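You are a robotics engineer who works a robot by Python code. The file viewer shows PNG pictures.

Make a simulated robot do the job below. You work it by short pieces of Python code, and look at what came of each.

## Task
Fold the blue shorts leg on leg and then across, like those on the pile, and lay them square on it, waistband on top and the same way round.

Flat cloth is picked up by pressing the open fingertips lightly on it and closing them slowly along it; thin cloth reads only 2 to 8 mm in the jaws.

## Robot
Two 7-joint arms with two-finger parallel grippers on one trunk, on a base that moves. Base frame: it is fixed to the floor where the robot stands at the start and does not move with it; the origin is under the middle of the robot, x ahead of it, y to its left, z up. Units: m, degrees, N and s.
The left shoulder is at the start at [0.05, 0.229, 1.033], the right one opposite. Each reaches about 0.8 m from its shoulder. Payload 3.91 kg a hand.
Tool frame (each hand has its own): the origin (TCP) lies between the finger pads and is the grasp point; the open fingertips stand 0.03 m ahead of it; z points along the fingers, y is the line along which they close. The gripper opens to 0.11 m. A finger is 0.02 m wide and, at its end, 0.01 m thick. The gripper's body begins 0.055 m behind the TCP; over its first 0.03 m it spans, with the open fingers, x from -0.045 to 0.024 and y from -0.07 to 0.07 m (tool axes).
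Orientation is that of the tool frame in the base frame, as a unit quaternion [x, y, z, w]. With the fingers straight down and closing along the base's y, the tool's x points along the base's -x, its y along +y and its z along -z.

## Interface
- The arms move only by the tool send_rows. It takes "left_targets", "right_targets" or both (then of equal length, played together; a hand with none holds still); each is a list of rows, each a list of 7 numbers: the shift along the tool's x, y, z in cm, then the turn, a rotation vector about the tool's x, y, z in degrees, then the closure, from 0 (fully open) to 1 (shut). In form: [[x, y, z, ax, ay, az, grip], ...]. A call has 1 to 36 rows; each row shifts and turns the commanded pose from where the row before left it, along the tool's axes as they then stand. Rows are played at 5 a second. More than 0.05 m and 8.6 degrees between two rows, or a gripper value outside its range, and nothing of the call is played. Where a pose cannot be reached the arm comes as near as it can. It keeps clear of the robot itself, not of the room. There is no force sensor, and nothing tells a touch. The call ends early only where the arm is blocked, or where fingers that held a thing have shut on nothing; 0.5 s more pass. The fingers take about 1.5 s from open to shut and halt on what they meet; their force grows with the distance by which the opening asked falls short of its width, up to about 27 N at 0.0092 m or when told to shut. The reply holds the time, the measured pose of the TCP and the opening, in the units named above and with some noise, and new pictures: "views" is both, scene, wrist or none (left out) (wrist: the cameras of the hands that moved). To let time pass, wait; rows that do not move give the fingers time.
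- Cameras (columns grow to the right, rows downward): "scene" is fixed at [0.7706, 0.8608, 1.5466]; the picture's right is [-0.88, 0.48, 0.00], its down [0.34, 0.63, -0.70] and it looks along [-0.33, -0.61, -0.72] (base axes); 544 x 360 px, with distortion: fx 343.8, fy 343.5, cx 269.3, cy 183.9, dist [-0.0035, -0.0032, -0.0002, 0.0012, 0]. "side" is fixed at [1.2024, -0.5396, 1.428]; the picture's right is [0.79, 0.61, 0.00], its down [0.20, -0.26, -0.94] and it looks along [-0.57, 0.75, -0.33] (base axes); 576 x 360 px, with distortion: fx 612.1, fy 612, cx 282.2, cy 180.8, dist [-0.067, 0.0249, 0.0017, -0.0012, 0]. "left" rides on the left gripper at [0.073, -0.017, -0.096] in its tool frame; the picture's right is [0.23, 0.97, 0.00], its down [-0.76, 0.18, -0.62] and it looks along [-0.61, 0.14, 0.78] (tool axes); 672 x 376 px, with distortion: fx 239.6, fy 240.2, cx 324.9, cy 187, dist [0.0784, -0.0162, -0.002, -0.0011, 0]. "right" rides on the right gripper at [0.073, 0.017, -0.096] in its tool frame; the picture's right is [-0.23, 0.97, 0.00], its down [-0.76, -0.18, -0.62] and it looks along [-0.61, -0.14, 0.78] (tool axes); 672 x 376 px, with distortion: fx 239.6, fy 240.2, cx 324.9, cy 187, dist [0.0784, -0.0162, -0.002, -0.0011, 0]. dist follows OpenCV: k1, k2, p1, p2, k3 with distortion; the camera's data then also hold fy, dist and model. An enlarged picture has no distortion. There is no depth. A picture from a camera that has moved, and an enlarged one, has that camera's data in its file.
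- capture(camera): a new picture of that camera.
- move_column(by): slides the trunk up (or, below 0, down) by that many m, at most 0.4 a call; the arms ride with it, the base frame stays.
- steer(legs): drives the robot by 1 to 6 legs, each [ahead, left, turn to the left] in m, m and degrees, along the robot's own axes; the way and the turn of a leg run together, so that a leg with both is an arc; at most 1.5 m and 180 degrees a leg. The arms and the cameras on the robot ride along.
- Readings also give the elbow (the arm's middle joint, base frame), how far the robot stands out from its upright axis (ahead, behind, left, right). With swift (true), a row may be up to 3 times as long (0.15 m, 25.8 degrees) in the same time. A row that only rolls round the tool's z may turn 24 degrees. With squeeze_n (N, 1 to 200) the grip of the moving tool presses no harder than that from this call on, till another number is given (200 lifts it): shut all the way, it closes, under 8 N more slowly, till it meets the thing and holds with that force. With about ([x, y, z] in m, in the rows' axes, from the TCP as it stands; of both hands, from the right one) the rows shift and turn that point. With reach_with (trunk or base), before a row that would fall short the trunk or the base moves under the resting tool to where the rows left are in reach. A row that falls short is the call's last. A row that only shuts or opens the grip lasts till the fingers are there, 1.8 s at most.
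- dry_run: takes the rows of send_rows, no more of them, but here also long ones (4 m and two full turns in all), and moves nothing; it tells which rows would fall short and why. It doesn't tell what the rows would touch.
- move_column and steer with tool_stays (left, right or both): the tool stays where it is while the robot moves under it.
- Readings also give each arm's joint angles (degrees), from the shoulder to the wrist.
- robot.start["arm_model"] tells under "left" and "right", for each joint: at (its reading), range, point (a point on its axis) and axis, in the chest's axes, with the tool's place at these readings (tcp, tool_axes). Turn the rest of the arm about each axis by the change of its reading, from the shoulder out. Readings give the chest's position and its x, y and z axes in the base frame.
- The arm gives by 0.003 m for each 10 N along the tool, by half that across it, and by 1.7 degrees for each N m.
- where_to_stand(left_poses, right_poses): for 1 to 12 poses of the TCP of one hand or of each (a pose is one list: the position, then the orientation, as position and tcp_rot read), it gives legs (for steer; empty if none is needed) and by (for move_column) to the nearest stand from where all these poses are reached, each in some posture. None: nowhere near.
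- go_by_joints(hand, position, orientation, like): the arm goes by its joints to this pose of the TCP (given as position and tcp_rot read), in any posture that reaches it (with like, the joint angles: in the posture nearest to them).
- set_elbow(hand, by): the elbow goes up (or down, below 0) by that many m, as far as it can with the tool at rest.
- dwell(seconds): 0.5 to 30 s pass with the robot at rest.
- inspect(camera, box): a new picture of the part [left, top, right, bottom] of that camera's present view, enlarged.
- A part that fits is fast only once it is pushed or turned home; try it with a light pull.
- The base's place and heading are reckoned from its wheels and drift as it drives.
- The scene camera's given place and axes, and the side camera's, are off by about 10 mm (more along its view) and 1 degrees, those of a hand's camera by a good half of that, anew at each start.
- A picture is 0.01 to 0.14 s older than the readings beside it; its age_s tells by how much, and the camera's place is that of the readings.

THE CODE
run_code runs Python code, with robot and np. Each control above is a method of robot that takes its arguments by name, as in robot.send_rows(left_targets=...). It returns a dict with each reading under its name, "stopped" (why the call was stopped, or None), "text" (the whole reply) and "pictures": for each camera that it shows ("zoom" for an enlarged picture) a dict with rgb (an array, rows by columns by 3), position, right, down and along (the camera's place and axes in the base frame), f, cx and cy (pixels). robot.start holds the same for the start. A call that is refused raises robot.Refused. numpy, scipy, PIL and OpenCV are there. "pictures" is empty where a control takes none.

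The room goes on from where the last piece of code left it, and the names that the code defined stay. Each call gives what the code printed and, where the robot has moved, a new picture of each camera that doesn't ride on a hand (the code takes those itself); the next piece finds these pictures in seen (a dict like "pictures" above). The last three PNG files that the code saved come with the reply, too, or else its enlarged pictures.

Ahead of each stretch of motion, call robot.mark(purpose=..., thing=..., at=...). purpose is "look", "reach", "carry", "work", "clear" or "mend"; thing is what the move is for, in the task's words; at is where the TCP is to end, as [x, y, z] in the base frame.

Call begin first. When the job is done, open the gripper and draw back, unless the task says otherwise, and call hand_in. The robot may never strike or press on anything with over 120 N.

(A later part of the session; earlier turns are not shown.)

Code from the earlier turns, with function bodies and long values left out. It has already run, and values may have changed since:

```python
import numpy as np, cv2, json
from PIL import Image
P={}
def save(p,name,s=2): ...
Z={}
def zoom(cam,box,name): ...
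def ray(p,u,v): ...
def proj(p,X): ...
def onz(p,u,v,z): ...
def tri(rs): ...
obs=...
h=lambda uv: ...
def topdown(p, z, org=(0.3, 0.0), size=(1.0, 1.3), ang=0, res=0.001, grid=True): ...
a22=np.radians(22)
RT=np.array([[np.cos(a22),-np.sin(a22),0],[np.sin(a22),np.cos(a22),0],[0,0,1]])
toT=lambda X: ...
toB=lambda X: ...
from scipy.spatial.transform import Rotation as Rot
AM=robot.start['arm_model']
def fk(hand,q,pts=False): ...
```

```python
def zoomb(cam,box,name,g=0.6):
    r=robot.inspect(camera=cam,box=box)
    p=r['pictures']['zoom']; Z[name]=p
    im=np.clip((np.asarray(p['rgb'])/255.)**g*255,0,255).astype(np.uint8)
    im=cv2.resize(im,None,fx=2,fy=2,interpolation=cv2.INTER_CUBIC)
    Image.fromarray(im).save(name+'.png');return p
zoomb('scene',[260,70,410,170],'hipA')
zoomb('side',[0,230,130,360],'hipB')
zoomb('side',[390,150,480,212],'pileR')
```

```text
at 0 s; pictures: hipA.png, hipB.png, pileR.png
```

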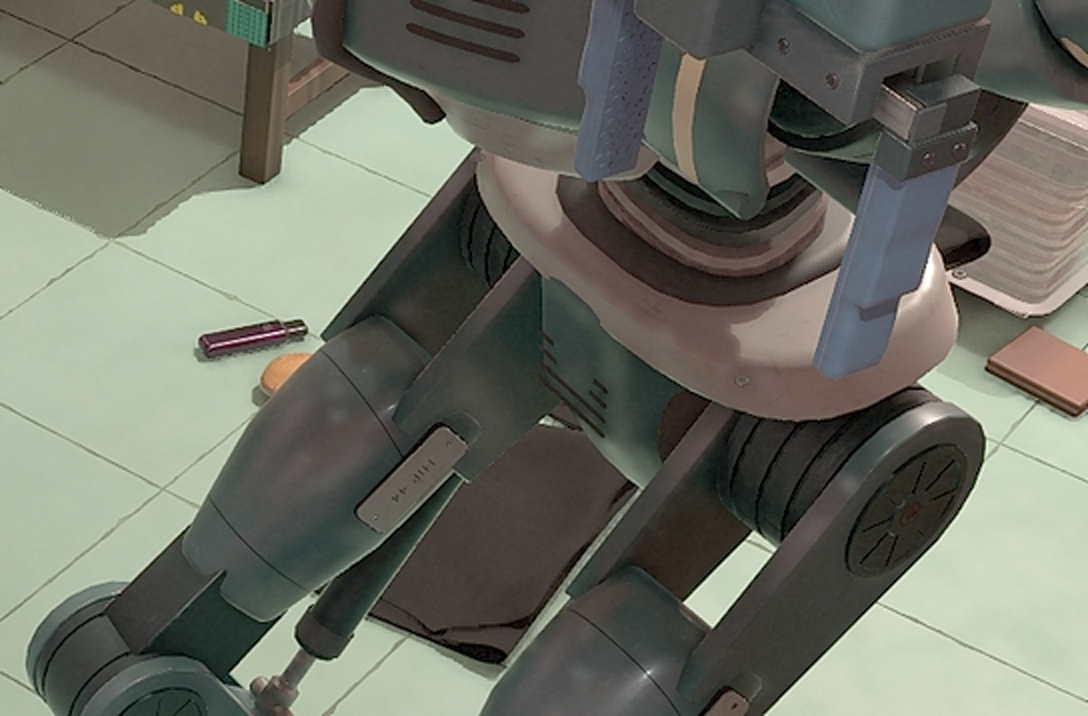

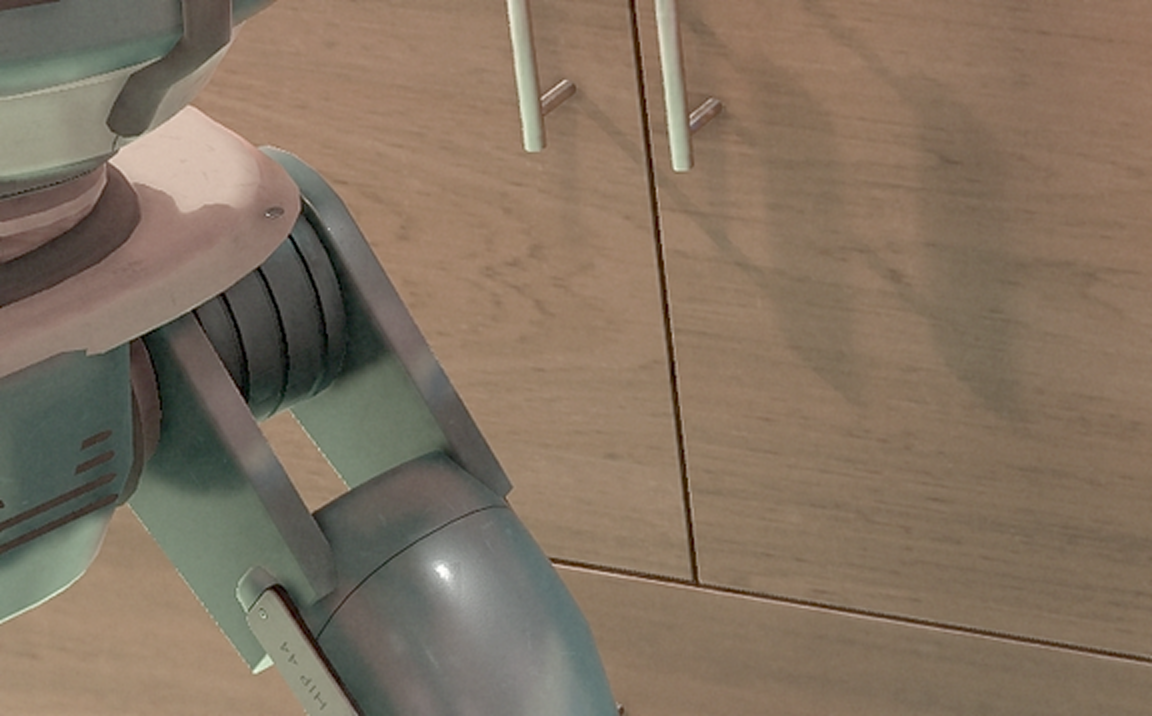

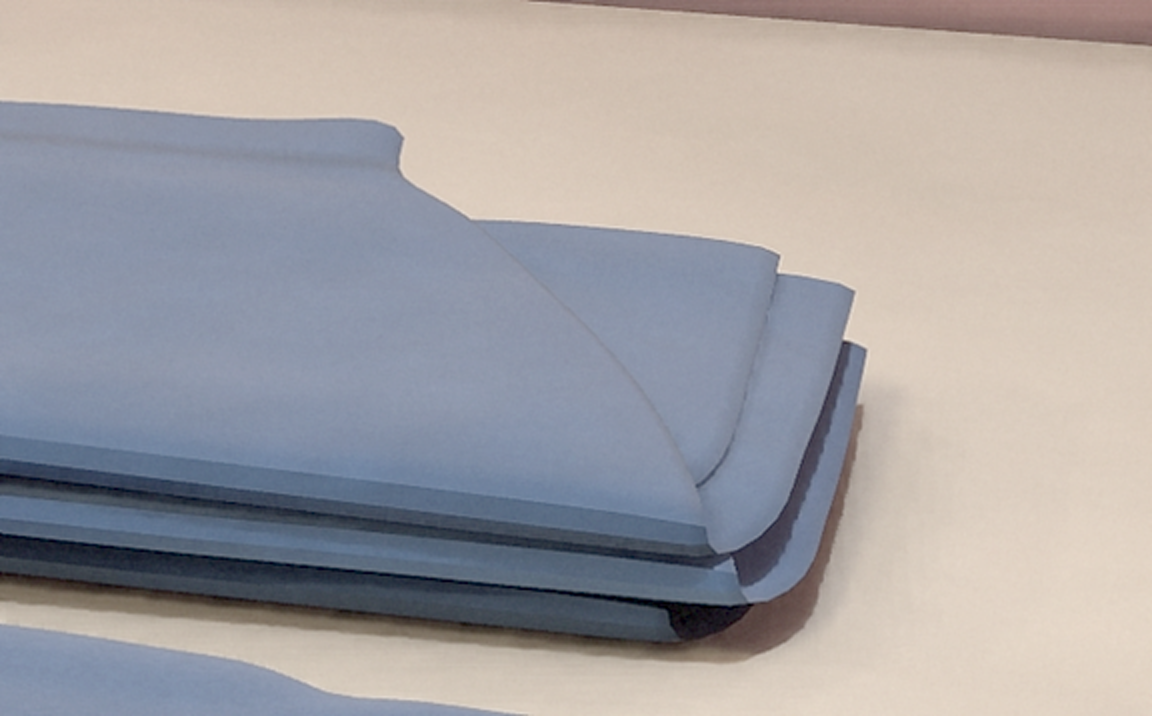

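```python
from scipy.optimize import least_squares
obs.update({'mug':dict(scene=(1025,537),side=(537,319)),'cab':dict(scene=(999,305),side=(187,378)),
 '133':dict(scene=(662,80),side=(60,313))})
# screw on pelvis from zooms
def z2full(name,cam,uv):
    o,d=ray(Z[name],*h(uv)); u=proj(P[cam],o+d)[0]; return tuple((u+.5)*2-.5)
obs['screw']=dict(scene=z2full('hipA','scene',(742,381)),side=z2full('hipB','side',(274,212)))
obs['Pw']=dict(side=z2full('pileR','side',(403,135)),left=(1304,506))
obs['Ph']=dict(side=z2full('pileR','side',(779,256)),left=(1180,561))
obs['Ph2']=dict(side=z2full('pileR','side',(853,292)),left=(1152,567))
s0=robot.start
def tip(hd,sg):
    return np.array(s0[hd+'_position'])+Rot.from_quat(s0[hd+'_tcp_rot']).as_matrix()@[0,sg*0.06,0.03]
known=[('side',tip('right',-1),(177,326)),('side',tip('right',1),(296,292)),('side',tip('left',-1),(353,275)),('side',tip('left',1),(433,253)),
('scene',tip('right',1),(504,99)),('scene',tip('right',-1),(463,62)),('scene',tip('left',-1),z2full('hipA','scene',(610,168))),('scene',tip('left',1),z2full('hipA','scene',(848,362))),
('left',tip('left',-1),(418,243)),('left',tip('left',1),(848,350)),('right',tip('right',-1),(466,338)),('right',tip('right',1),(855,240))]
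for c,X,uv in known: print(c,(proj(P[c],X)[0]+.5)*2-.5,uv)
def adj(p,x):
    q=dict(p);R0=np.array([p['right'],p['down'],p['along']]).T
    R=R0@Rot.from_rotvec(x[3:6]).as_matrix()
    q['position']=p['position']+R0@x[:3];q['right'],q['down'],q['along']=R.T;return q
cams=['scene','side','left','right'];keys=list(obs)
X0=np.array([tri([ray(P[c],*h(uv)) for c,uv in obs[k].items()])[0] for k in keys])
def res(x):
    Q={c:adj(P[c],x[6*i:6*i+6]) for i,c in enumerate(cams)};X=x[24:].reshape(-1,3);r=[]
    for k,Xi in zip(keys,X):
        for c,uv in obs[k].items(): r+=list((proj(Q[c],Xi)[0]-h(uv))/1.0)
    for c,Xi,uv in known[:8]: r+=list((proj(Q[c],Xi)[0]-h(uv))/2.0)
    for i,c in enumerate(cams):
        s=1 if i<2 else 0.6
        r+=list(x[6*i:6*i+3]/(0.008*s))+list(x[6*i+3:6*i+6]/np.radians(0.8*s))
    zs=X[[keys.index(k) for k in 'ABCDEF'],2];r+=list((zs-zs.mean())/0.002)
    return np.array(r)
S=least_squares(res,np.r_[np.zeros(24),X0.ravel()],loss='soft_l1')
CA={c:S.x[6*i:6*i+6] for i,c in enumerate(cams)}
for c in cams:print(c,CA[c][:3],np.degrees(CA[c][3:]))
for k,X in zip(keys,S.x[24:].reshape(-1,3)):print(k,X,toT(X))
print(np.round(S.fun,1))
Q={c:adj(P[c],CA[c]) for c in cams}
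for y in [0.18,0.2,0.22]:
    o,d=ray(adj(Z['hipA'],CA['scene']),*h((908,512)));print('hip',o+d*(y-o[1])/d[1])
```

```text
side [182.8128 327.4112] (177, 326)
side [299.9253 293.6933] (296, 292)
side [355.0669 275.0824] (353, 275)
side [433.866  252.0972] (433, 253)
scene [508.2517 123.7304] (504, 99)
scene [468.3557  87.4045] (463, 62)
scene [688.4311 202.5175] (np.float64(688.9082450657488), np.float64(187.14539565872013))
scene [754.9002 254.7704] (np.float64(755.4501245399147), np.float64(241.28465548780298))
left [443.9395 259.6726] (418, 243)
left [837.7233 342.2564] (848, 350)
right [465.7681 347.4587] (466, 338)
right [857.6353 268.6804] (855, 240)
scene [-0.0038  0.0008  0.0095] [-1.3895  0.7275 -0.8184]
side [ 0.0017 -0.0017  0.0047] [-0.0724 -0.0033 -0.1476]
left [ 0.0043 -0.0018  0.0056] [ 1.0457  0.0668 -0.3039]
right [-0.0023  0.0065 -0.0056] [-0.1018  0.5377  0.4202]
A [0.6491 0.1814 0.8465] [ 0.6698 -0.075   0.8465]
B [0.5393 0.4403 0.8454] [0.665  0.2062 0.8454]
C [0.698  0.5457 0.8449] [0.8516 0.2445 0.8449]
D [0.5123 0.5054 0.844 ] [0.6643 0.2767 0.844 ]
E [0.4026 0.7659 0.8476] [0.6602 0.5593 0.8476]
F [1.0442 0.473  0.8466] [1.1453 0.0474 0.8466]
T [0.5855 0.0976 0.8367] [ 0.5794 -0.1289  0.8367]
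P1 [0.3929 0.7875 0.8732] [0.6593 0.5829 0.8732]
mug [0.1383 0.7868 0.8976] [0.423  0.6777 0.8976]
cab [-0.2975  0.484   0.7994] [-0.0945  0.5602  0.7994]
133 [0.1245 0.0613 1.0828] [0.1384 0.0102 1.0828]
screw [-0.0389  0.119   0.762 ] [0.0085 0.1249 0.762 ]
Pw [0.4639 1.1095 0.8778] [0.8458 0.8549 0.8778]
Ph [0.5781 1.0842 0.8755] [0.9421 0.7887 0.8755]
Ph2 [0.6014 1.0739 0.8721] [0.9599 0.7704 0.8721]
[-0.7  0.4  0.  -0.5  0.6 -0.2 -1.3 -0.3  0.3 -0.5  1.  -0.8  0.3 -0.1
 -0.5 -0.1 -0.8 -0.1 -0.5  0.2 -0.1  0.4  0.5 -0.2  0.2 -0.1 -0.4  0.1
 -0.8 -0.1  0.7  0.5  0.8  0.5 -0.4  0.5 -0.7 -0.   0.3  0.   0.2  0.2
  0.4  0.3 -0.1 -0.  -0.1  0.3 -2.3  0.2 -1.4  2.5  2.4  0.5  0.3 -0.7
  0.7  0.8 -0.1  0.3 -0.1 -0.2 -0.1  0.3 -0.1 -0.2  0.2 -0.4  0.2  0.2
  0.1 -0.4 -0.1 -0.2  0.2 -0.7 -0.1 -0.4  0.1 -0.2 -0.1 -0.1  0.5  0.2
  0.2  0.3 -0.  -0.2 -0.2 -0.4  0.4  0.4  0.5  0.2 -0.3 -0.6 -0.3 -0.6
 -0.5  0.1  1.2 -1.7  0.9 -1.   0.2 -0.2  0.6 -0.1 -0.  -0.2  0.9 -0.4
  1.2  2.2  0.1 -0.6 -0.5  1.3 -1.2 -0.2  1.1  0.9  0.3 -0.2 -0.5 -0.9
  0.9  0.4]
hip [-0.1236  0.18    0.685 ]
hip [-0.0971  0.2     0.7104]
hip [-0.0705  0.22    0.7357]
at 0 s; pictures: none, as the robot has not moved
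```

```python
from scipy.spatial.transform import Slerp
def Rz(d):return Rot.from_euler('z',d,degrees=True).as_matrix()
def Rx(d):return Rot.from_euler('x',d,degrees=True).as_matrix()
def Ry(d):return Rot.from_euler('y',d,degrees=True).as_matrix()
R0=np.diag([-1.,1,-1])
def ori(yaw=0,tilt=0,roll=0):
    # table frame; tilt>0: fingers lean to +X(local), roll>0: fingers lean to +Y(local)
    return Rz(yaw)@Rx(roll)@Ry(-tilt)@R0
print(ori(0,30,0)[:,2],ori(0,0,30)[:,2])
def tipPose(tip,R): return (np.array(tip,float)-0.03*R[:,2],R)
def rows_from(p,R,poses,grips):
    out=[]
    for (q,S_),g in zip(poses,grips):
        out.append([float(v) for v in np.r_[R.T@(q-p)*100,np.degrees(Rot.from_matrix(R.T@S_).as_rotvec()),g]]);p,R=q,S_
    return out
def rel(pose,base):
    # pose in table frame -> as seen from a robot standing at base=(X,Y,heading,lift), laid in the present robot frame
    Rb=Rz(base[2]);return Rb.T@(pose[0]-[base[0],base[1],base[3]]),Rb.T@pose[1]
cur={hd:(np.array(s0[hd+'_position']),Rot.from_quat(s0[hd+'_tcp_rot']).as_matrix()) for hd in ['left','right']}
def dry(seq,verbose=True):
    L=[rel(l,b) for l,r,b in seq];Rr=[rel(r,b) for l,r,b in seq]
    r=robot.dry_run(left_targets=rows_from(*cur['left'],L,[0.5]*len(L)),right_targets=rows_from(*cur['right'],Rr,[0.5]*len(L)))
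    if verbose:print(r['text'])
    return r
zt=0.84
b1=(0.40,0.22,25,0.12)
seq=[(tipPose([0.69,0.54,zt+0.1],ori(0,0)),tipPose([1.12,0.425,zt+0.1],ori(0,30)),b1),
     (tipPose([0.69,0.54,zt],ori(0,0)),tipPose([1.12,0.425,zt],ori(0,30)),b1)]
r=dry(seq);print({k:v for k,v in r.items() if k!='text'})
```

```text
[ 0.5    0.    -0.866] [ 0.     0.5   -0.866]
left hand would fall short: row 2 (row 2: joint 1, 2 at its end (1 is at the shoulder); short by 0.005 m and 0.0 degrees; another posture of the arm reaches the last pose; with reach_with the robot looks for a place from which the rows are in reach)
right hand would fall short: row 2 (row 2: the arm is stretched; short by 0.062 m and 0.0 degrees; the last pose is in reach with the trunk moved by -0.1 m; with reach_with the robot looks for a place from which the rows are in reach)
{'stopped': None, 'left hand would fall short': 'row 2 (row 2: joint 1, 2 at its end (1 is at the shoulder); short by 0.005 m and 0.0 degrees; another posture of the arm reaches the last pose; with reach_with the robot looks for a place from which the rows are in reach)', 'right hand would fall short': 'row 2 (row 2: the arm is stretched; short by 0.062 m and 0.0 degrees; the last pose is in reach with the trunk moved by -0.1 m; with reach_with the robot looks for a place from which the rows are in reach)', 'pictures': {}}
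at 0 s; pictures: scene, side
```

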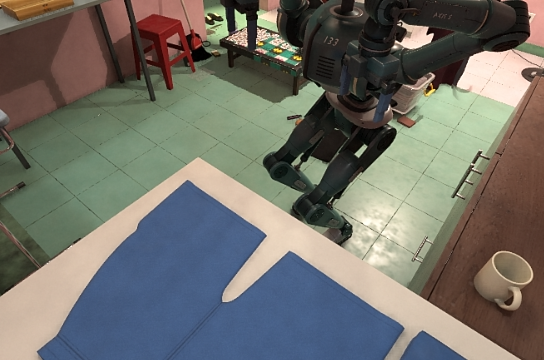

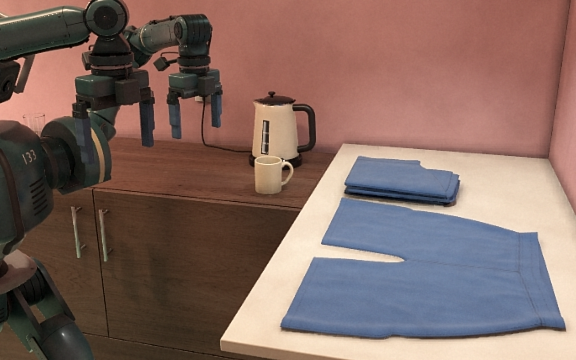

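```python
for q4 in [2,10,20,30,40,60,90,120,144]:
    q=list(AM['right']['at']);q[3]=q4
    T,Rt,ps,ax=fk('right',q,True);print(q4,np.linalg.norm(ps[5]-ps[1]).round(4),end='; ')
print()
for hd in ['left','right']:
    T,Rt,ps,ax=fk(hd,[0]*7,True);print(hd,T,'\n',Rt,'\n',ps,'\n',ax)
```

```text
2 0.6106; 10 0.6112; 20 0.6077; 30 0.5996; 40 0.5869; 60 0.5483; 90 0.4597; 120 0.3397; 144 0.2267; 
left [ 0.0501  0.2289 -0.8   ] 
 [[-1.     -0.0001  0.0001]
 [-0.0001  1.     -0.    ]
 [-0.0002 -0.     -1.    ]] 
 [[ 0.05    0.1646  0.    ]
 [ 0.05    0.229   0.    ]
 [ 0.0501  0.229  -0.093 ]
 [ 0.0701  0.229  -0.31  ]
 [ 0.05    0.229  -0.406 ]
 [ 0.0501  0.2289 -0.6099]
 [ 0.0501  0.2289 -0.665 ]] 
 [[ 0.     -1.      0.    ]
 [ 1.      0.      0.0001]
 [-0.0001  0.0001  1.    ]
 [-0.     -1.      0.    ]
 [-0.0001  0.      1.    ]
 [ 0.0001 -1.      0.    ]
 [-0.0001  0.      1.    ]]
right [ 0.0499 -0.2289 -0.8   ] 
 [[-1.      0.0001  0.0001]
 [ 0.0001  1.     -0.0001]
 [-0.0001 -0.0001 -1.    ]] 
 [[ 0.05   -0.1646  0.    ]
 [ 0.05   -0.229   0.    ]
 [ 0.05   -0.2289 -0.093 ]
 [ 0.0699 -0.2289 -0.31  ]
 [ 0.0499 -0.2289 -0.406 ]
 [ 0.0499 -0.229  -0.61  ]
 [ 0.0499 -0.2289 -0.665 ]] 
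 [[ 0.     -1.      0.    ]
 [-1.      0.     -0.0001]
 [ 0.      0.     -1.    ]
 [ 0.     -1.     -0.    ]
 [ 0.     -0.     -1.    ]
 [ 0.     -1.      0.    ]
 [ 0.0001 -0.0001 -1.    ]]
at 0 s; pictures: none, as the robot has not moved
```

```python
def dry1(hd,poses):
    r=robot.dry_run(**{hd+'_targets':rows_from(*cur[hd],poses,[0.5]*len(poses))});return r['text']
for d in [0.56,0.58,0.595,0.605,0.62]:
  for az,dz in [(0,0.0),(15,-0.1),(-20,-0.1)]:
    hz=np.sqrt(d*d-dz*dz);w=np.array([0.05+hz*np.cos(np.radians(az)),-0.229+hz*np.sin(np.radians(az)),1.033+dz])
    R=ori(-25,30);print(d,az,dz,dry1('right',[(w+0.19*R[:,2],R)])[:170])
```

```text
0.56 0 0.0 every row is in reach
0.56 15 -0.1 every row is in reach
0.56 -20 -0.1 every row is in reach
0.58 0 0.0 every row is in reach
0.58 15 -0.1 every row is in reach
0.58 -20 -0.1 every row is in reach
0.595 0 0.0 every row is in reach
0.595 15 -0.1 every row is in reach
0.595 -20 -0.1 every row is in reach
0.605 0 0.0 every row is in reach
0.605 15 -0.1 every row is in reach
0.605 -20 -0.1 every row is in reach
0.62 0 0.0 right hand would fall short: row 1 (row 1: the arm is stretched; short by 0.017 m and 1.0 degrees; no clear posture reaches the last pose from here; it does with the base
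0.62 15 -0.1 right hand would fall short: row 1 (row 1: the arm is stretched; short by 0.016 m and 1.0 degrees; the last pose is in reach with the trunk moved by -0.1 m; with reach_wi
0.62 -20 -0.1 right hand would fall short: row 1 (row 1: joint 4, 7 at its end (1 is at the shoulder); short by 0.014 m and 1.0 degrees; the last pose is in reach with the trunk moved
at 0 s; pictures: scene, side
```

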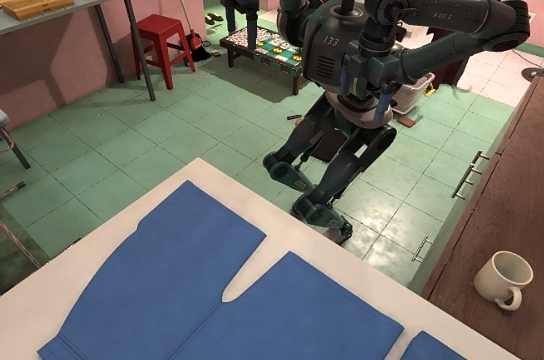

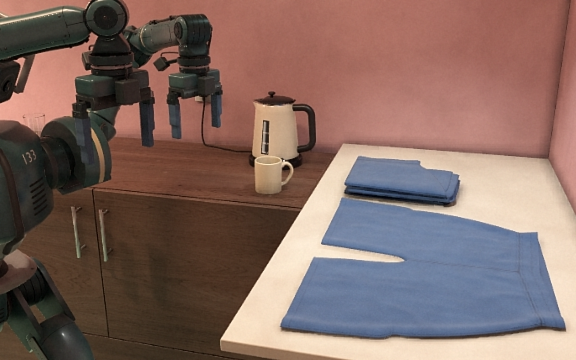

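```python
LIM=np.array(AM['left']['range'],float)
def frame(a,b):
    a=a/np.linalg.norm(a);b=b-a*(a@b);b/=np.linalg.norm(b);return np.c_[a,b,np.cross(a,b)]
def ik_all(hd,p,R,psis=np.arange(-180,180,5)):
    # p,R in chest frame; returns list of (psi,q,elbow)
    sg=1 if hd=='left' else -1
    S_=np.array([0.05,sg*0.229,0]);W=p-0.19*R[:,2];d=np.linalg.norm(W-S_)
    if d>0.608 or d<0.23:return []
    l1=np.hypot(.31,.02);l2=np.hypot(.30,.02);off=np.arctan(.02/.31)+np.arctan(.02/.30)
    q4=np.pi-np.arccos((l1*l1+l2*l2-d*d)/(2*l1*l2))+off
    e0=np.array([.02,0,-.31]);R4=Ry(-np.degrees(q4));w0=e0+R4@[-.02,0,-.30]
    n=(W-S_)/d;dn=np.array([0,0,-1.]);u=dn-n*(dn@n);u/=np.linalg.norm(u);v=np.cross(n,u)
    if v[1]*sg*n[0]<0:v=-v
    out=[]
    F0=frame(w0,e0)
    for ps in psis:
        b=u*np.cos(np.radians(ps))+v*np.sin(np.radians(ps))
        Rs=frame(n,b)@F0.T
        a=Rot.from_matrix(Rs).as_euler('YXZ',degrees=True)
        Rw=(Rs@R4).T@R@R0.T
        c=Rot.from_matrix(Rw).as_euler('ZYZ',degrees=True)
        for A in [a,np.array([a[0]+180,180-a[1],a[2]+180])]:
            for C in [c,np.array([c[0]+180,-c[1],c[2]+180])]:
                q=np.array([-A[0],sg*A[1],sg*A[2],np.degrees(q4),sg*C[0],-C[1],sg*C[2]]);q=(q+180)%360-180
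                m=np.minimum(q-LIM[:,0],LIM[:,1]-q).min()
                if m>0:out.append((ps,q,S_+Rs@e0,m))
    return out
import warnings;warnings.filterwarnings('ignore')
for hd in ['left','right']:
    p,R=cur[hd];sol=ik_all(hd,p-[0,0,1.033],R)
    b=min(sol,key=lambda s:np.abs(s[1]-AM[hd]['at']).sum());print(b,fk(hd,b[1])[0])
def show(hd,pose,base,step=15):
    p,R=rel(pose,base);sol=ik_all(hd,p-[0,0,1.033],R,np.arange(-45,181,step))
    W=p-0.19*R[:,2];print(hd,'wrist d',np.linalg.norm(W-[0.05,0.229 if hd=='left' else -0.229,1.033]).round(3))
    for ps,q,e,m in sol:print('  ',ps,np.round(q).astype(int),'elbowT',(Rz(base[2])@e+[base[0],base[1],1.033+base[3]]).round(2),round(m))
b1=(0.41,0.23,30,0.10)
show('left',tipPose([0.69,0.54,zt],ori(0,0)),b1);show('right',tipPose([1.12,0.425,zt],ori(0,35)),b1)
```

```text
(np.int64(115), array([ 22.6777, 135.9016,   3.1129, 110.4582, 140.5183, -99.1074,
        16.0387]), array([-0.0177,  0.4439,  0.2138]), np.float64(11.098424412464453)) [0.2686 0.3743 0.0878]
(np.int64(160), array([ 150.0893,  -11.6886, -128.6688,   51.4425,  -16.4163,  100.5058,
       -132.8253]), array([ 0.2106, -0.1509,  0.2542]), np.float64(11.311436277613893)) [0.4116 0.0595 0.1365]
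left wrist d 0.369
   60 [  52   33  -59  113   63 -108   37] elbowT [0.45 0.7  0.98] 7
   60 [  52   33  -59  113 -117  108 -143] elbowT [0.45 0.7  0.98] 7
   75 [ 66  38 -76 113  72 -96  42] elbowT [0.45 0.72 1.03] 19
   75 [  66   38  -76  113 -108   96 -138] elbowT [0.45 0.72 1.03] 19
   90 [ 82  39 -94 113  80 -84  45] elbowT [0.46 0.74 1.09] 31
   90 [  82   39  -94  113 -100   84 -135] elbowT [0.46 0.74 1.09] 31
   105 [  97   37 -112  113   88  -71   46] elbowT [0.48 0.73 1.16] 31
   105 [  97   37 -112  113  -92   71 -134] elbowT [0.48 0.73 1.16] 31
   120 [ 110   30 -128  113   96  -59   45] elbowT [0.5  0.71 1.21] 19
   120 [ 110   30 -128  113  -84   59 -135] elbowT [0.5  0.71 1.21] 19
   135 [ 120   22 -141  113  106  -46   42] elbowT [0.51 0.67 1.26] 6
   135 [ 120   22 -141  113  -74   46 -138] elbowT [0.51 0.67 1.26] 6
right wrist d 0.574
   -30 [ 56 -21  22  48 -47 -69  31] elbowT [0.74 0.27 0.99] 2
   -30 [  56  -21   22   48  133   69 -149] elbowT [0.74 0.27 0.99] 2
   -15 [ 55 -15   8  48 -35 -73  35] elbowT [0.75 0.25 0.98] 8
   -15 [  55  -15    8   48  145   73 -145] elbowT [0.75 0.25 0.98] 8
   0 [ 55  -9  -6  48 -23 -76  41] elbowT [0.77 0.23 0.97] 14
   0 [  55   -9   -6   48  157   76 -139] elbowT [0.77 0.23 0.97] 7
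   15 [ 56  -3 -20  48 -10 -78  47] elbowT [0.79 0.21 0.98] 20
   30 [ 59   2 -34  48   2 -78  53] elbowT [0.81 0.19 0.99] 25
   45 [ 63   7 -48  48  14 -77  60] elbowT [0.82 0.18 1.  ] 30
   60 [ 68  10 -62  48  27 -75  65] elbowT [0.84 0.17 1.02] 33
   60 [  68   10  -62   48 -153   75 -115] elbowT [0.84 0.17 1.02] 11
   75 [ 73  12 -77  48  39 -72  71] elbowT [0.85 0.16 1.05] 35
   75 [  73   12  -77   48 -141   72 -109] elbowT [0.85 0.16 1.05] 23
   90 [ 79  13 -92  48  51 -68  75] elbowT [0.85 0.17 1.08] 36
   90 [  79   13  -92   48 -129   68 -105] elbowT [0.85 0.17 1.08] 35
   105 [  85   12 -107   48   63  -62   79] elbowT [0.85 0.17 1.1 ] 35
   105 [  85   12 -107   48 -117   62 -101] elbowT [0.85 0.17 1.1 ] 35
   120 [  91    9 -122   48   76  -57   82] elbowT [0.85 0.18 1.13] 25
   120 [  91    9 -122   48 -104   57  -98] elbowT [0.85 0.18 1.13] 25
   135 [  95    6 -136   48   89  -51   83] elbowT [0.84 0.2  1.15] 11
   135 [  95    6 -136   48  -91   51  -97] elbowT [0.84 0.2  1.15] 11
at 0 s; pictures: none, as the robot has not moved
```

```python
ST=dict(robot.start)
def upd(r):
    for k,v in r.items():
        if k not in('pictures',):ST[k]=v
    return r
def baseT():
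    x,y,hd=ST['robot x, y, heading'];p=toT([x,y,0]);return np.array([p[0],p[1],hd-22])
def leg_to(X,Y,H,twist=True):
    b=baseT();d=Rz(b[2])[:2,:2].T@np.array([X-b[0],Y-b[1]]);th=np.radians(H-b[2])
    if twist and abs(th)>1e-3:
        V=np.array([[np.sin(th),-(1-np.cos(th))],[1-np.cos(th),np.sin(th)]])/th;d=np.linalg.solve(V,d)
    return [float(d[0]),float(d[1]),float(H-b[2])]
robot.mark(purpose='reach',thing='blue shorts, left leg',at=[float(v) for v in toB([0.70,0.54,0.87])])
r=upd(robot.move_column(by=0.10));print(r['text'])
lg=leg_to(0.31,0.18,28);print(lg)
r=upd(robot.steer(legs=[lg]));print(r['text']);print(baseT())
```

```text
t: 1.8
left_position: [0.2687, 0.3745, 1.2202]
left_tcp_rot: [0.002, 1.0, 0.003, 0.002]
left_opening: 0.11
left_joint angles: [22.6, 135.0, 3.7, 110.4, 140.1, -99.7, 16.8]
left_elbow: [-0.0161, 0.447, 1.344]
right_position: [0.4114, 0.0597, 1.2694]
right_tcp_rot: [-0.002, 1.0, -0.001, -0.002]
right_opening: 0.11
right_joint angles: [150.0, -11.5, -128.2, 51.7, -16.9, 100.4, -132.5]
right_elbow: [0.211, -0.152, 1.387]
trunk travel left (down, up): [-0.353, 0.15]
robot x, y, heading: [0.0009, 0.0025, 0.2]
stands out: [0.46, 0.3, 0.52, 0.3]
chest position: [0.0001, -0.0, 1.133]
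chest axes: [[1.0, 0.0, -0.0001], [0.0, 1.0, -0.0001], [0.0001, 0.0001, 1.0]]
[0.32762082505034756, 0.16627475938839564, 49.8]
t: 4.7
left_position: [0.1178, 0.732, 1.2205]
left_tcp_rot: [-0.414, 0.91, 0.004, 0.0]
left_opening: 0.11
left_joint angles: [22.5, 135.1, 3.8, 110.4, 140.1, -99.7, 16.7]
left_elbow: [-0.1232, 0.564, 1.3441]
right_position: [0.4493, 0.6342, 1.2693]
right_tcp_rot: [-0.418, 0.908, -0.001, -0.001]
right_opening: 0.11
right_joint angles: [150.0, -11.5, -128.2, 51.6, -16.9, 100.5, -132.6]
right_elbow: [0.4781, 0.344, 1.3871]
trunk travel left (down, up): [-0.353, 0.15]
robot x, y, heading: [0.229, 0.2828, 49.3]
stands out: [0.46, 0.3, 0.52, 0.3]
chest position: [0.2252, 0.2839, 1.1329]
chest axes: [[0.6537, 0.7567, -0.0001], [-0.7567, 0.6537, -0.0002], [-0.0001, 0.0002, 1.0]]
[ 0.3183  0.1764 27.3   ]
at 5 s; pictures: scene, side
```

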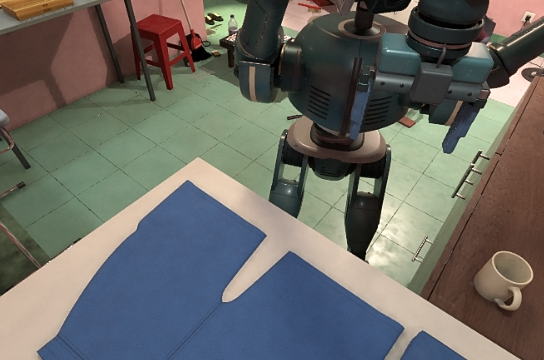

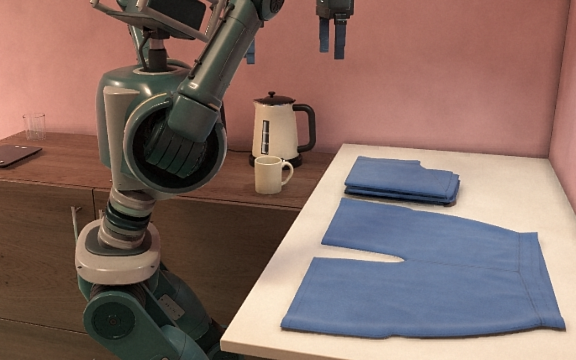

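```python
def cap(c): return robot.capture(camera=c)['pictures'][c]
P1={c:cap(c) for c in cams}
save(P1['left'],'left.png');save(P1['right'],'right.png');save(P1['side'],'side.png')
```

```text
at 5 s; pictures: left.png, right.png, side.png
```

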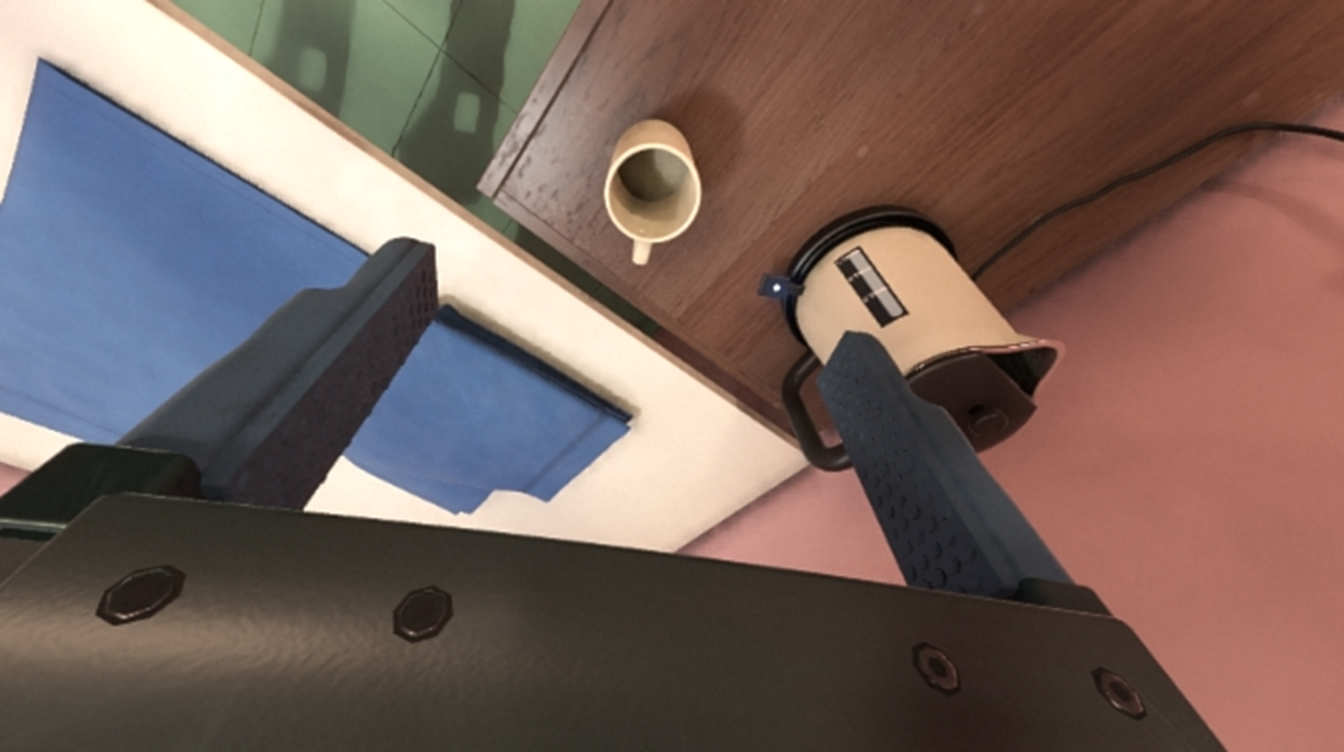

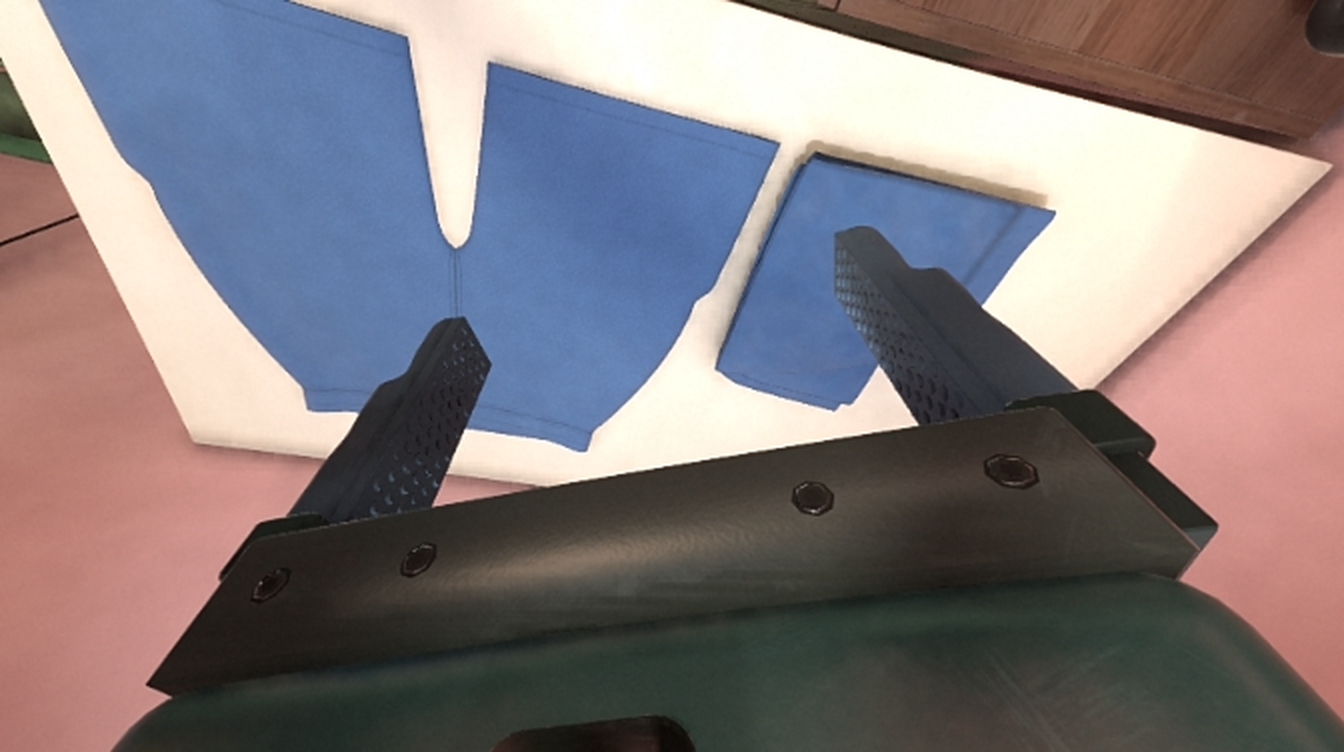

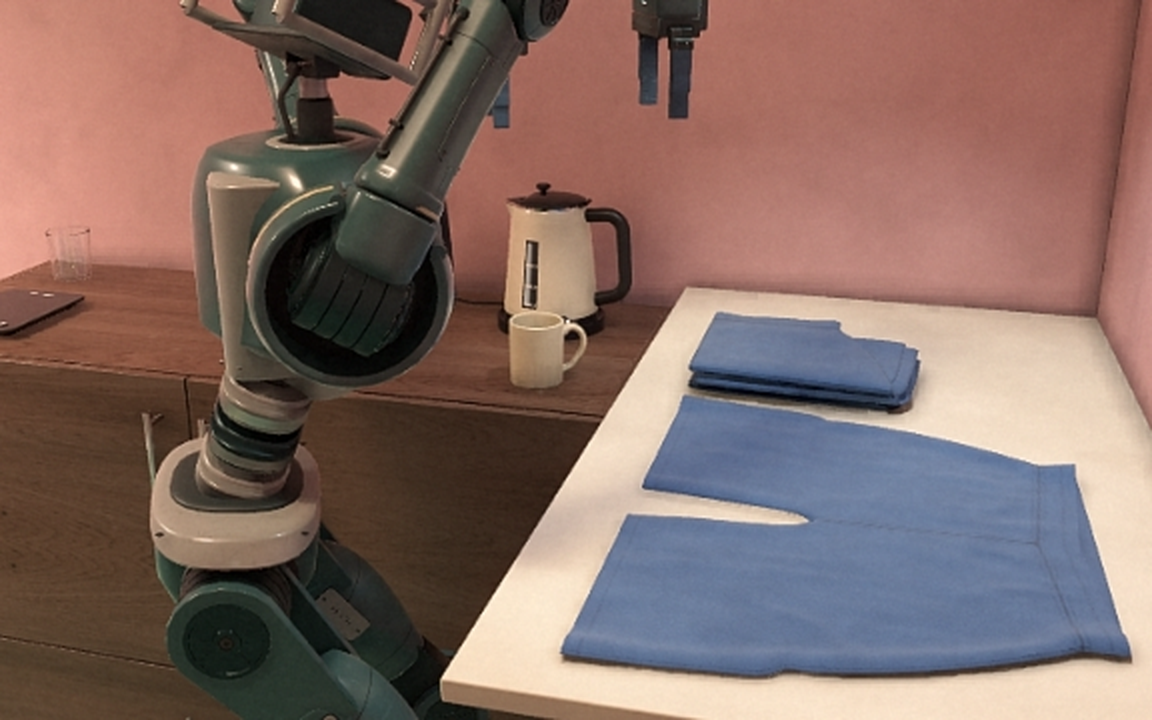

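```python
IM={'scene':(P['scene'],'scene',0),'side':(P['side'],'side',0),'left':(P['left'],'left',0),'right':(P['right'],'right',0),
    'left1':(P1['left'],'left',1),'right1':(P1['right'],'right',1)}
def addobs(im,d):
    for k,uv in d.items(): obs.setdefault(k,{})[im]=uv
addobs('right1',dict(B=(408,38),D=(489,62),C=(457,247),E=(779,143),F=(307,410),G=(586,451),TL=(1331,164),Ph2=(836,410),Pw0=(1055,211),TB=(192,441)))
addobs('left1',dict(D=(39,58),mug=(653,192),TL=(810,463),Pw=(548,502),Ph=(472,513),Ph2=(457,514),Pw0=(630,428)))
addobs('side',dict(G=(1074,465),TL=(686,287),Pw0=(717,313),TBL=(1098,318)))
addobs('left1',dict(TBL=(676,552)))
obs['TL'].pop('left1');obs.pop('TB')
def adj2(p,x,dr):
    q=adj(p,x)
    if dr is not None:
        Rd=Rz(np.degrees(dr[2]));c=np.array([0.3,0.3,0])
        q['position']=Rd@(q['position']-c)+c+[dr[0],dr[1],0]
        for k in['right','down','along']:q[k]=Rd@q[k]
    return q
def bundle(nd,known,verbose=True,extra=None):
    keys=[k for k in obs if len(obs[k])>1]
    X0=np.array([tri([ray(IM[c][0],*h(uv)) for c,uv in obs[k].items()])[0] for k in keys])
    n0=24+3*nd
    def cams_(x):return {n:adj2(p,x[6*cams.index(c):6*cams.index(c)+6],x[24+3*(d-1):24+3*d] if d else None) for n,(p,c,d) in IM.items()}
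    def res(x):
        Q=cams_(x);X=x[n0:].reshape(-1,3);r=[]
        for k,Xi in zip(keys,X):
            for c,uv in obs[k].items(): r+=list((proj(Q[c],Xi)[0]-h(uv))/0.8)
        for c,Xi,uv,d in known:
            if d:
                dr=x[24+3*(d-1):24+3*d];c0=np.array([.3,.3,0]);Xi=Rz(np.degrees(dr[2]))@(Xi-c0)+c0+[dr[0],dr[1],0]
            r+=list((proj(Q[c],Xi)[0]-h(uv))/1.5)
        for i,c in enumerate(cams):
            s=1 if i<2 else 0.6
            r+=list(x[6*i:6*i+3]/(0.008*s))+list(x[6*i+3:6*i+6]/np.radians(0.8*s))
        r+=list((x[24:n0].reshape(-1,3)/[0.008,0.008,0.01]).ravel())
        zs=X[[keys.index(k) for k in 'ABCDEFG'],2];r+=list((zs-zs.mean())/0.002)
        zs=X[[keys.index(k) for k in ['T','TL','TBL']],2];r+=list((zs-zs.mean())/0.001)
        return np.array(r)
    S=least_squares(res,np.r_[np.zeros(n0),X0.ravel()],loss='soft_l1')
    CA={c:S.x[6*i:6*i+6] for i,c in enumerate(cams)};Q=cams_(S.x)
    pts=dict(zip(keys,S.x[n0:].reshape(-1,3)))
    if verbose:
        for c in cams:print(c,CA[c][:3],np.degrees(CA[c][3:]))
        print('drift',S.x[24:n0].reshape(-1,3))
        for k,X in pts.items():print(k,toT(X),{c:round(float(np.linalg.norm(proj(Q[c],X)[0]-h(uv))),1) for c,uv in obs[k].items()})
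        print([np.round(proj(Q[c],X)[0]-h(uv),1) for c,X,uv,d in known])
    return CA,Q,pts,S.x[24:n0].reshape(-1,3)
def tipn(hd,sg,st=None):
    st=st or ST
    return np.array(st[hd+'_position'])+Rot.from_quat(st[hd+'_tcp_rot']).as_matrix()@[0,sg*(st[hd+'_opening']/2+0.005),0.03]
KN=[(c,X,uv,0) for c,X,uv in known[:8]]+[('side',tipn('right',-1),(679,118),1),('side',tipn('right',1),(648,104),1)]
CA,Q,pts,DR=bundle(1,KN)
Image.fromarray(topdown(Q['right1'],0.845,org=(0.5,-0.2),size=(0.8,1.25),ang=22)).save('a.png')
Image.fromarray(topdown(Q['left1'],0.877,org=(0.55,0.45),size=(0.5,0.55),ang=22,res=0.0007)).save('b.png')
```

```text
scene [-0.0048 -0.0031  0.0116] [-1.633   0.768  -0.7605]
side [ 0.0023 -0.0031  0.008 ] [-0.1024 -0.0367 -0.4296]
left [ 0.0062 -0.0054  0.0112] [ 0.1861 -0.037  -0.2737]
right [-0.0029  0.009  -0.0067] [0.4042 0.5158 0.8596]
drift [[-0.0053 -0.0047 -0.0027]]
A [ 0.6705 -0.073   0.8484] {'scene': 0.7, 'side': 1.1, 'left': 1.1, 'right': 0.4}
B [0.6664 0.2074 0.848 ] {'scene': 0.6, 'side': 2.2, 'left': 0.7, 'right': 0.3, 'right1': 0.6}
C [0.8518 0.2442 0.8479] {'scene': 0.8, 'side': 0.3, 'left': 0.5, 'right': 0.9, 'right1': 0.7}
D [0.6647 0.2768 0.8473] {'scene': 0.6, 'side': 0.6, 'left': 0.8, 'right': 0.5, 'right1': 0.6, 'left1': 0.9}
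E [0.662  0.5564 0.8506] {'scene': 0.1, 'side': 0.5, 'left': 0.3, 'right1': 0.5}
F [1.1443 0.0481 0.8511] {'scene': 0.2, 'side': 0.2, 'right1': 1.0}
T [ 0.5796 -0.1273  0.8359] {'scene': 0.9, 'side': 0.8, 'right': 0.8}
P1 [0.6609 0.5801 0.8751] {'scene': 3.2, 'side': 2.8, 'left': 3.4}
mug [0.4201 0.6777 0.8943] {'scene': 0.7, 'side': 1.9, 'left1': 0.3}
cab [-0.0942  0.56    0.7971] {'scene': 0.3, 'side': 0.3}
133 [0.1391 0.0103 1.081 ] {'scene': 0.3, 'side': 0.2}
screw [0.0099 0.1254 0.76  ] {'scene': 0.4, 'side': 0.2}
Pw [0.8444 0.8449 0.8828] {'side': 0.3, 'left': 0.2, 'left1': 0.4}
Ph [0.939  0.7787 0.8818] {'side': 0.9, 'left': 0.8, 'left1': 0.9}
Ph2 [0.9575 0.7629 0.8779] {'side': 0.4, 'left': 0.2, 'right1': 0.5, 'left1': 0.3}
G [1.137  0.4405 0.8581] {'right1': 0.7, 'side': 1.4}
TL [0.5657 1.1155 0.8358] {'right1': 0.3, 'side': 2.0}
Pw0 [0.6571 0.8425 0.8824] {'right1': 0.1, 'left1': 0.2, 'side': 0.1}
TBL [1.2915 1.481  0.8349] {'side': 22.9, 'left1': 63.4}
[array([0.4, 0. ]), array([0.3, 0.3]), array([ 0. , -0.6]), array([-0.2, -1. ]), array([0.8, 0.5]), array([ 0.9, -0.1]), array([-0.3, -1.3]), array([-0.1, -1.1]), array([3.3, 1.7]), array([3.6, 1.4])]
at 5 s; pictures: a.png, b.png
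```

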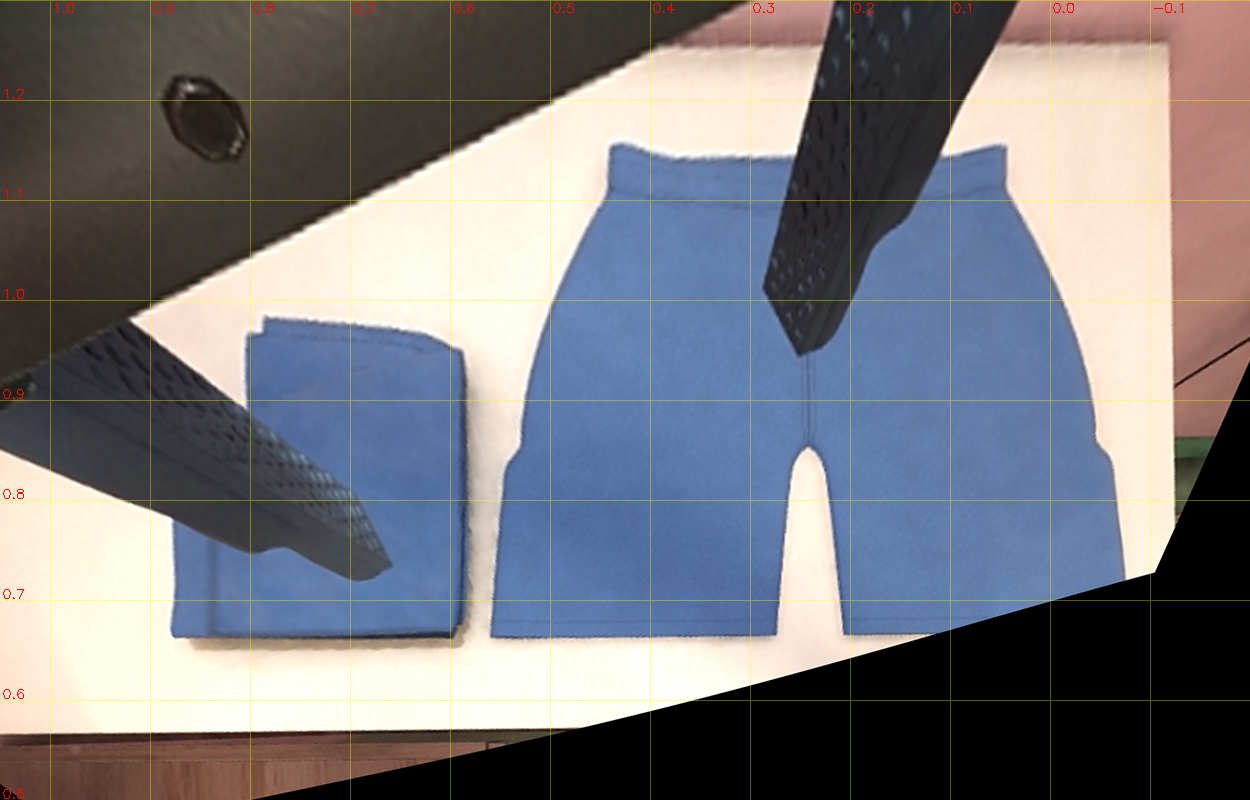

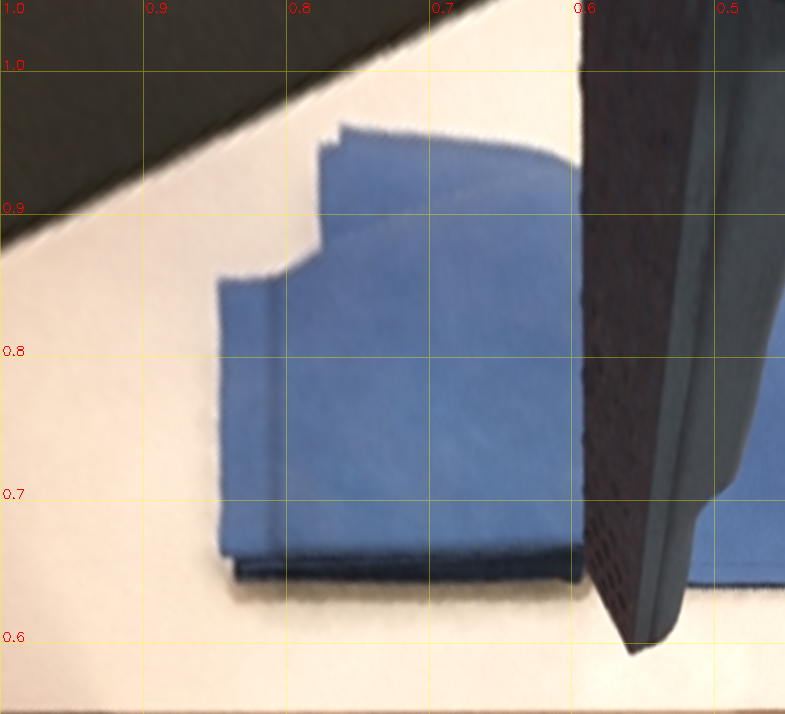

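```python
obs['TBL'].pop('left1');obs['P1'].pop('left');obs['P1'].pop('side')
import inspect as _i
src_keys=['T','TL']
def bundle(nd,known,verbose=True):
    keys=[k for k in obs if len(obs[k])>1]
    X0=np.array([tri([ray(IM[c][0],*h(uv)) for c,uv in obs[k].items()])[0] for k in keys])
    n0=24+3*nd
    def cams_(x):return {n:adj2(p,x[6*cams.index(c):6*cams.index(c)+6],x[24+3*(d-1):24+3*d] if d else None) for n,(p,c,d) in IM.items()}
    def kn(x,Xi,d):
        if d:
            dr=x[24+3*(d-1):24+3*d];c0=np.array([.3,.3,0]);Xi=Rz(np.degrees(dr[2]))@(Xi-c0)+c0+[dr[0],dr[1],0]
        return Xi
    def res(x):
        Q=cams_(x);X=x[n0:].reshape(-1,3);r=[]
        for k,Xi in zip(keys,X):
            for c,uv in obs[k].items(): r+=list((proj(Q[c],Xi)[0]-h(uv))/0.8)
        for c,Xi,uv,d in known: r+=list((proj(Q[c],kn(x,Xi,d))[0]-h(uv))/1.5)
        for i,c in enumerate(cams):
            s=1 if i<2 else 0.6
            r+=list(x[6*i:6*i+3]/(0.008*s))+list(x[6*i+3:6*i+6]/np.radians(0.8*s))
        r+=list((x[24:n0].reshape(-1,3)/[0.008,0.008,0.01]).ravel())
        zs=X[[keys.index(k) for k in 'ABCDEF'],2];r+=list((zs-zs.mean())/0.002)
        zs=X[[keys.index(k) for k in ['T','TL']],2];r+=list((zs-zs.mean())/0.001)
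        return np.array(r)
    S=least_squares(res,np.r_[np.zeros(n0),X0.ravel()],loss='soft_l1')
    CA={c:S.x[6*i:6*i+6] for i,c in enumerate(cams)};Q=cams_(S.x)
    pts=dict(zip(keys,S.x[n0:].reshape(-1,3)))
    if verbose:
        for c in cams:print(c,CA[c][:3],np.degrees(CA[c][3:]))
        print('drift',S.x[24:n0].reshape(-1,3))
        for k,X in pts.items():print(k,toT(X),{c:round(float(np.linalg.norm(proj(Q[c],X)[0]-h(uv))),1) for c,uv in obs[k].items()})
        print([np.round(proj(Q[c],kn(S.x,X,d))[0]-h(uv),1) for c,X,uv,d in known])
    return CA,Q,pts,S.x[24:n0].reshape(-1,3)
CA,Q,pts,DR=bundle(1,KN)
robot.mark(purpose='reach',thing='blue shorts, left leg',at=[float(v) for v in toB([0.70,0.54,0.87])])
lg=leg_to(0.425,0.235,28);print(lg)
r=upd(robot.steer(legs=[lg]));print(r['text']);print(baseT())
```

```text
scene [-0.0046 -0.0008  0.0111] [-1.5033  0.7939 -0.7755]
side [ 0.002  -0.0052  0.0067] [-0.2576 -0.0341 -0.154 ]
left [ 0.0054 -0.0041  0.0137] [ 0.6587 -0.0077 -0.3379]
right [-0.0029  0.0075 -0.0055] [0.4705 0.3904 0.8104]
drift [[-0.0064 -0.0033 -0.0028]]
A [ 0.6693 -0.0731  0.8455] {'scene': 0.8, 'side': 0.4, 'left': 1.1, 'right': 0.2}
B [0.6653 0.207  0.8449] {'scene': 0.5, 'side': 1.8, 'left': 0.6, 'right': 0.4, 'right1': 0.6}
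C [0.851  0.2439 0.8441] {'scene': 0.8, 'side': 0.6, 'left': 0.2, 'right': 0.9, 'right1': 0.4}
D [0.664  0.2764 0.8443] {'scene': 0.3, 'side': 0.4, 'left': 0.6, 'right': 0.6, 'right1': 0.5, 'left1': 0.1}
E [0.6612 0.5568 0.8468] {'scene': 0.6, 'side': 0.5, 'left': 0.8, 'right1': 0.5}
F [1.1444 0.0469 0.8476] {'scene': 0.1, 'side': 0.3, 'right1': 1.2}
T [ 0.5781 -0.1282  0.8363] {'scene': 0.6, 'side': 0.6, 'right': 1.4}
mug [0.4195 0.6784 0.8931] {'scene': 0.6, 'side': 1.3, 'left1': 0.4}
cab [-0.0958  0.561   0.7967] {'scene': 0.4, 'side': 0.4}
133 [0.1384 0.0108 1.082 ] {'scene': 0.1, 'side': 0.1}
screw [0.0078 0.1254 0.7604] {'scene': 0.5, 'side': 0.3}
Pw [0.8448 0.8462 0.8769] {'side': 0.1, 'left': 0.1, 'left1': 0.2}
Ph [0.9397 0.78   0.8753] {'side': 0.6, 'left': 0.7, 'left1': 0.9}
Ph2 [0.9585 0.7643 0.8713] {'side': 0.1, 'left': 0.1, 'right1': 0.6, 'left1': 0.3}
G [1.1365 0.4388 0.8573] {'right1': 0.0, 'side': 0.0}
TL [0.5653 1.1099 0.8366] {'right1': 0.2, 'side': 0.8}
Pw0 [0.6567 0.8439 0.8777] {'right1': 0.2, 'left1': 0.2, 'side': 0.3}
[array([0.7, 0.7]), array([0.4, 0.6]), array([-0. , -0.7]), array([-0.3, -1.3]), array([0.6, 0.5]), array([ 0.8, -0. ]), array([-0.6, -1.4]), array([-0.4, -1.3]), array([-0.4,  0.8]), array([0.3, 0.4])]
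[0.12173145705961268, 0.00235477607795914, 0.7000000000000028]
t: 10.4
left_position: [0.1811, 0.8147, 1.2208]
left_tcp_rot: [-0.419, 0.908, 0.004, 0.001]
left_opening: 0.11
left_joint angles: [22.5, 135.1, 3.8, 110.4, 140.2, -99.7, 16.7]
left_elbow: [-0.0578, 0.6441, 1.3439]
right_position: [0.5139, 0.7211, 1.2694]
right_tcp_rot: [-0.423, 0.906, -0.002, -0.001]
right_opening: 0.11
right_joint angles: [150.0, -11.5, -128.2, 51.6, -16.9, 100.5, -132.6]
right_elbow: [0.5469, 0.4321, 1.387]
trunk travel left (down, up): [-0.353, 0.15]
robot x, y, heading: [0.2981, 0.3653, 50.0]
stands out: [0.46, 0.3, 0.52, 0.3]
chest position: [0.2944, 0.3682, 1.1328]
chest axes: [[0.6441, 0.7649, 0.0], [-0.7649, 0.6441, 0.0], [0.0, 0.0, 1.0]]
stopped in leg 1: the robot was blocked (the scanner: something stands in the base's way); the commanded pose is now the measured one
[ 0.4132  0.227  28.    ]
at 10 s; pictures: scene, side
```

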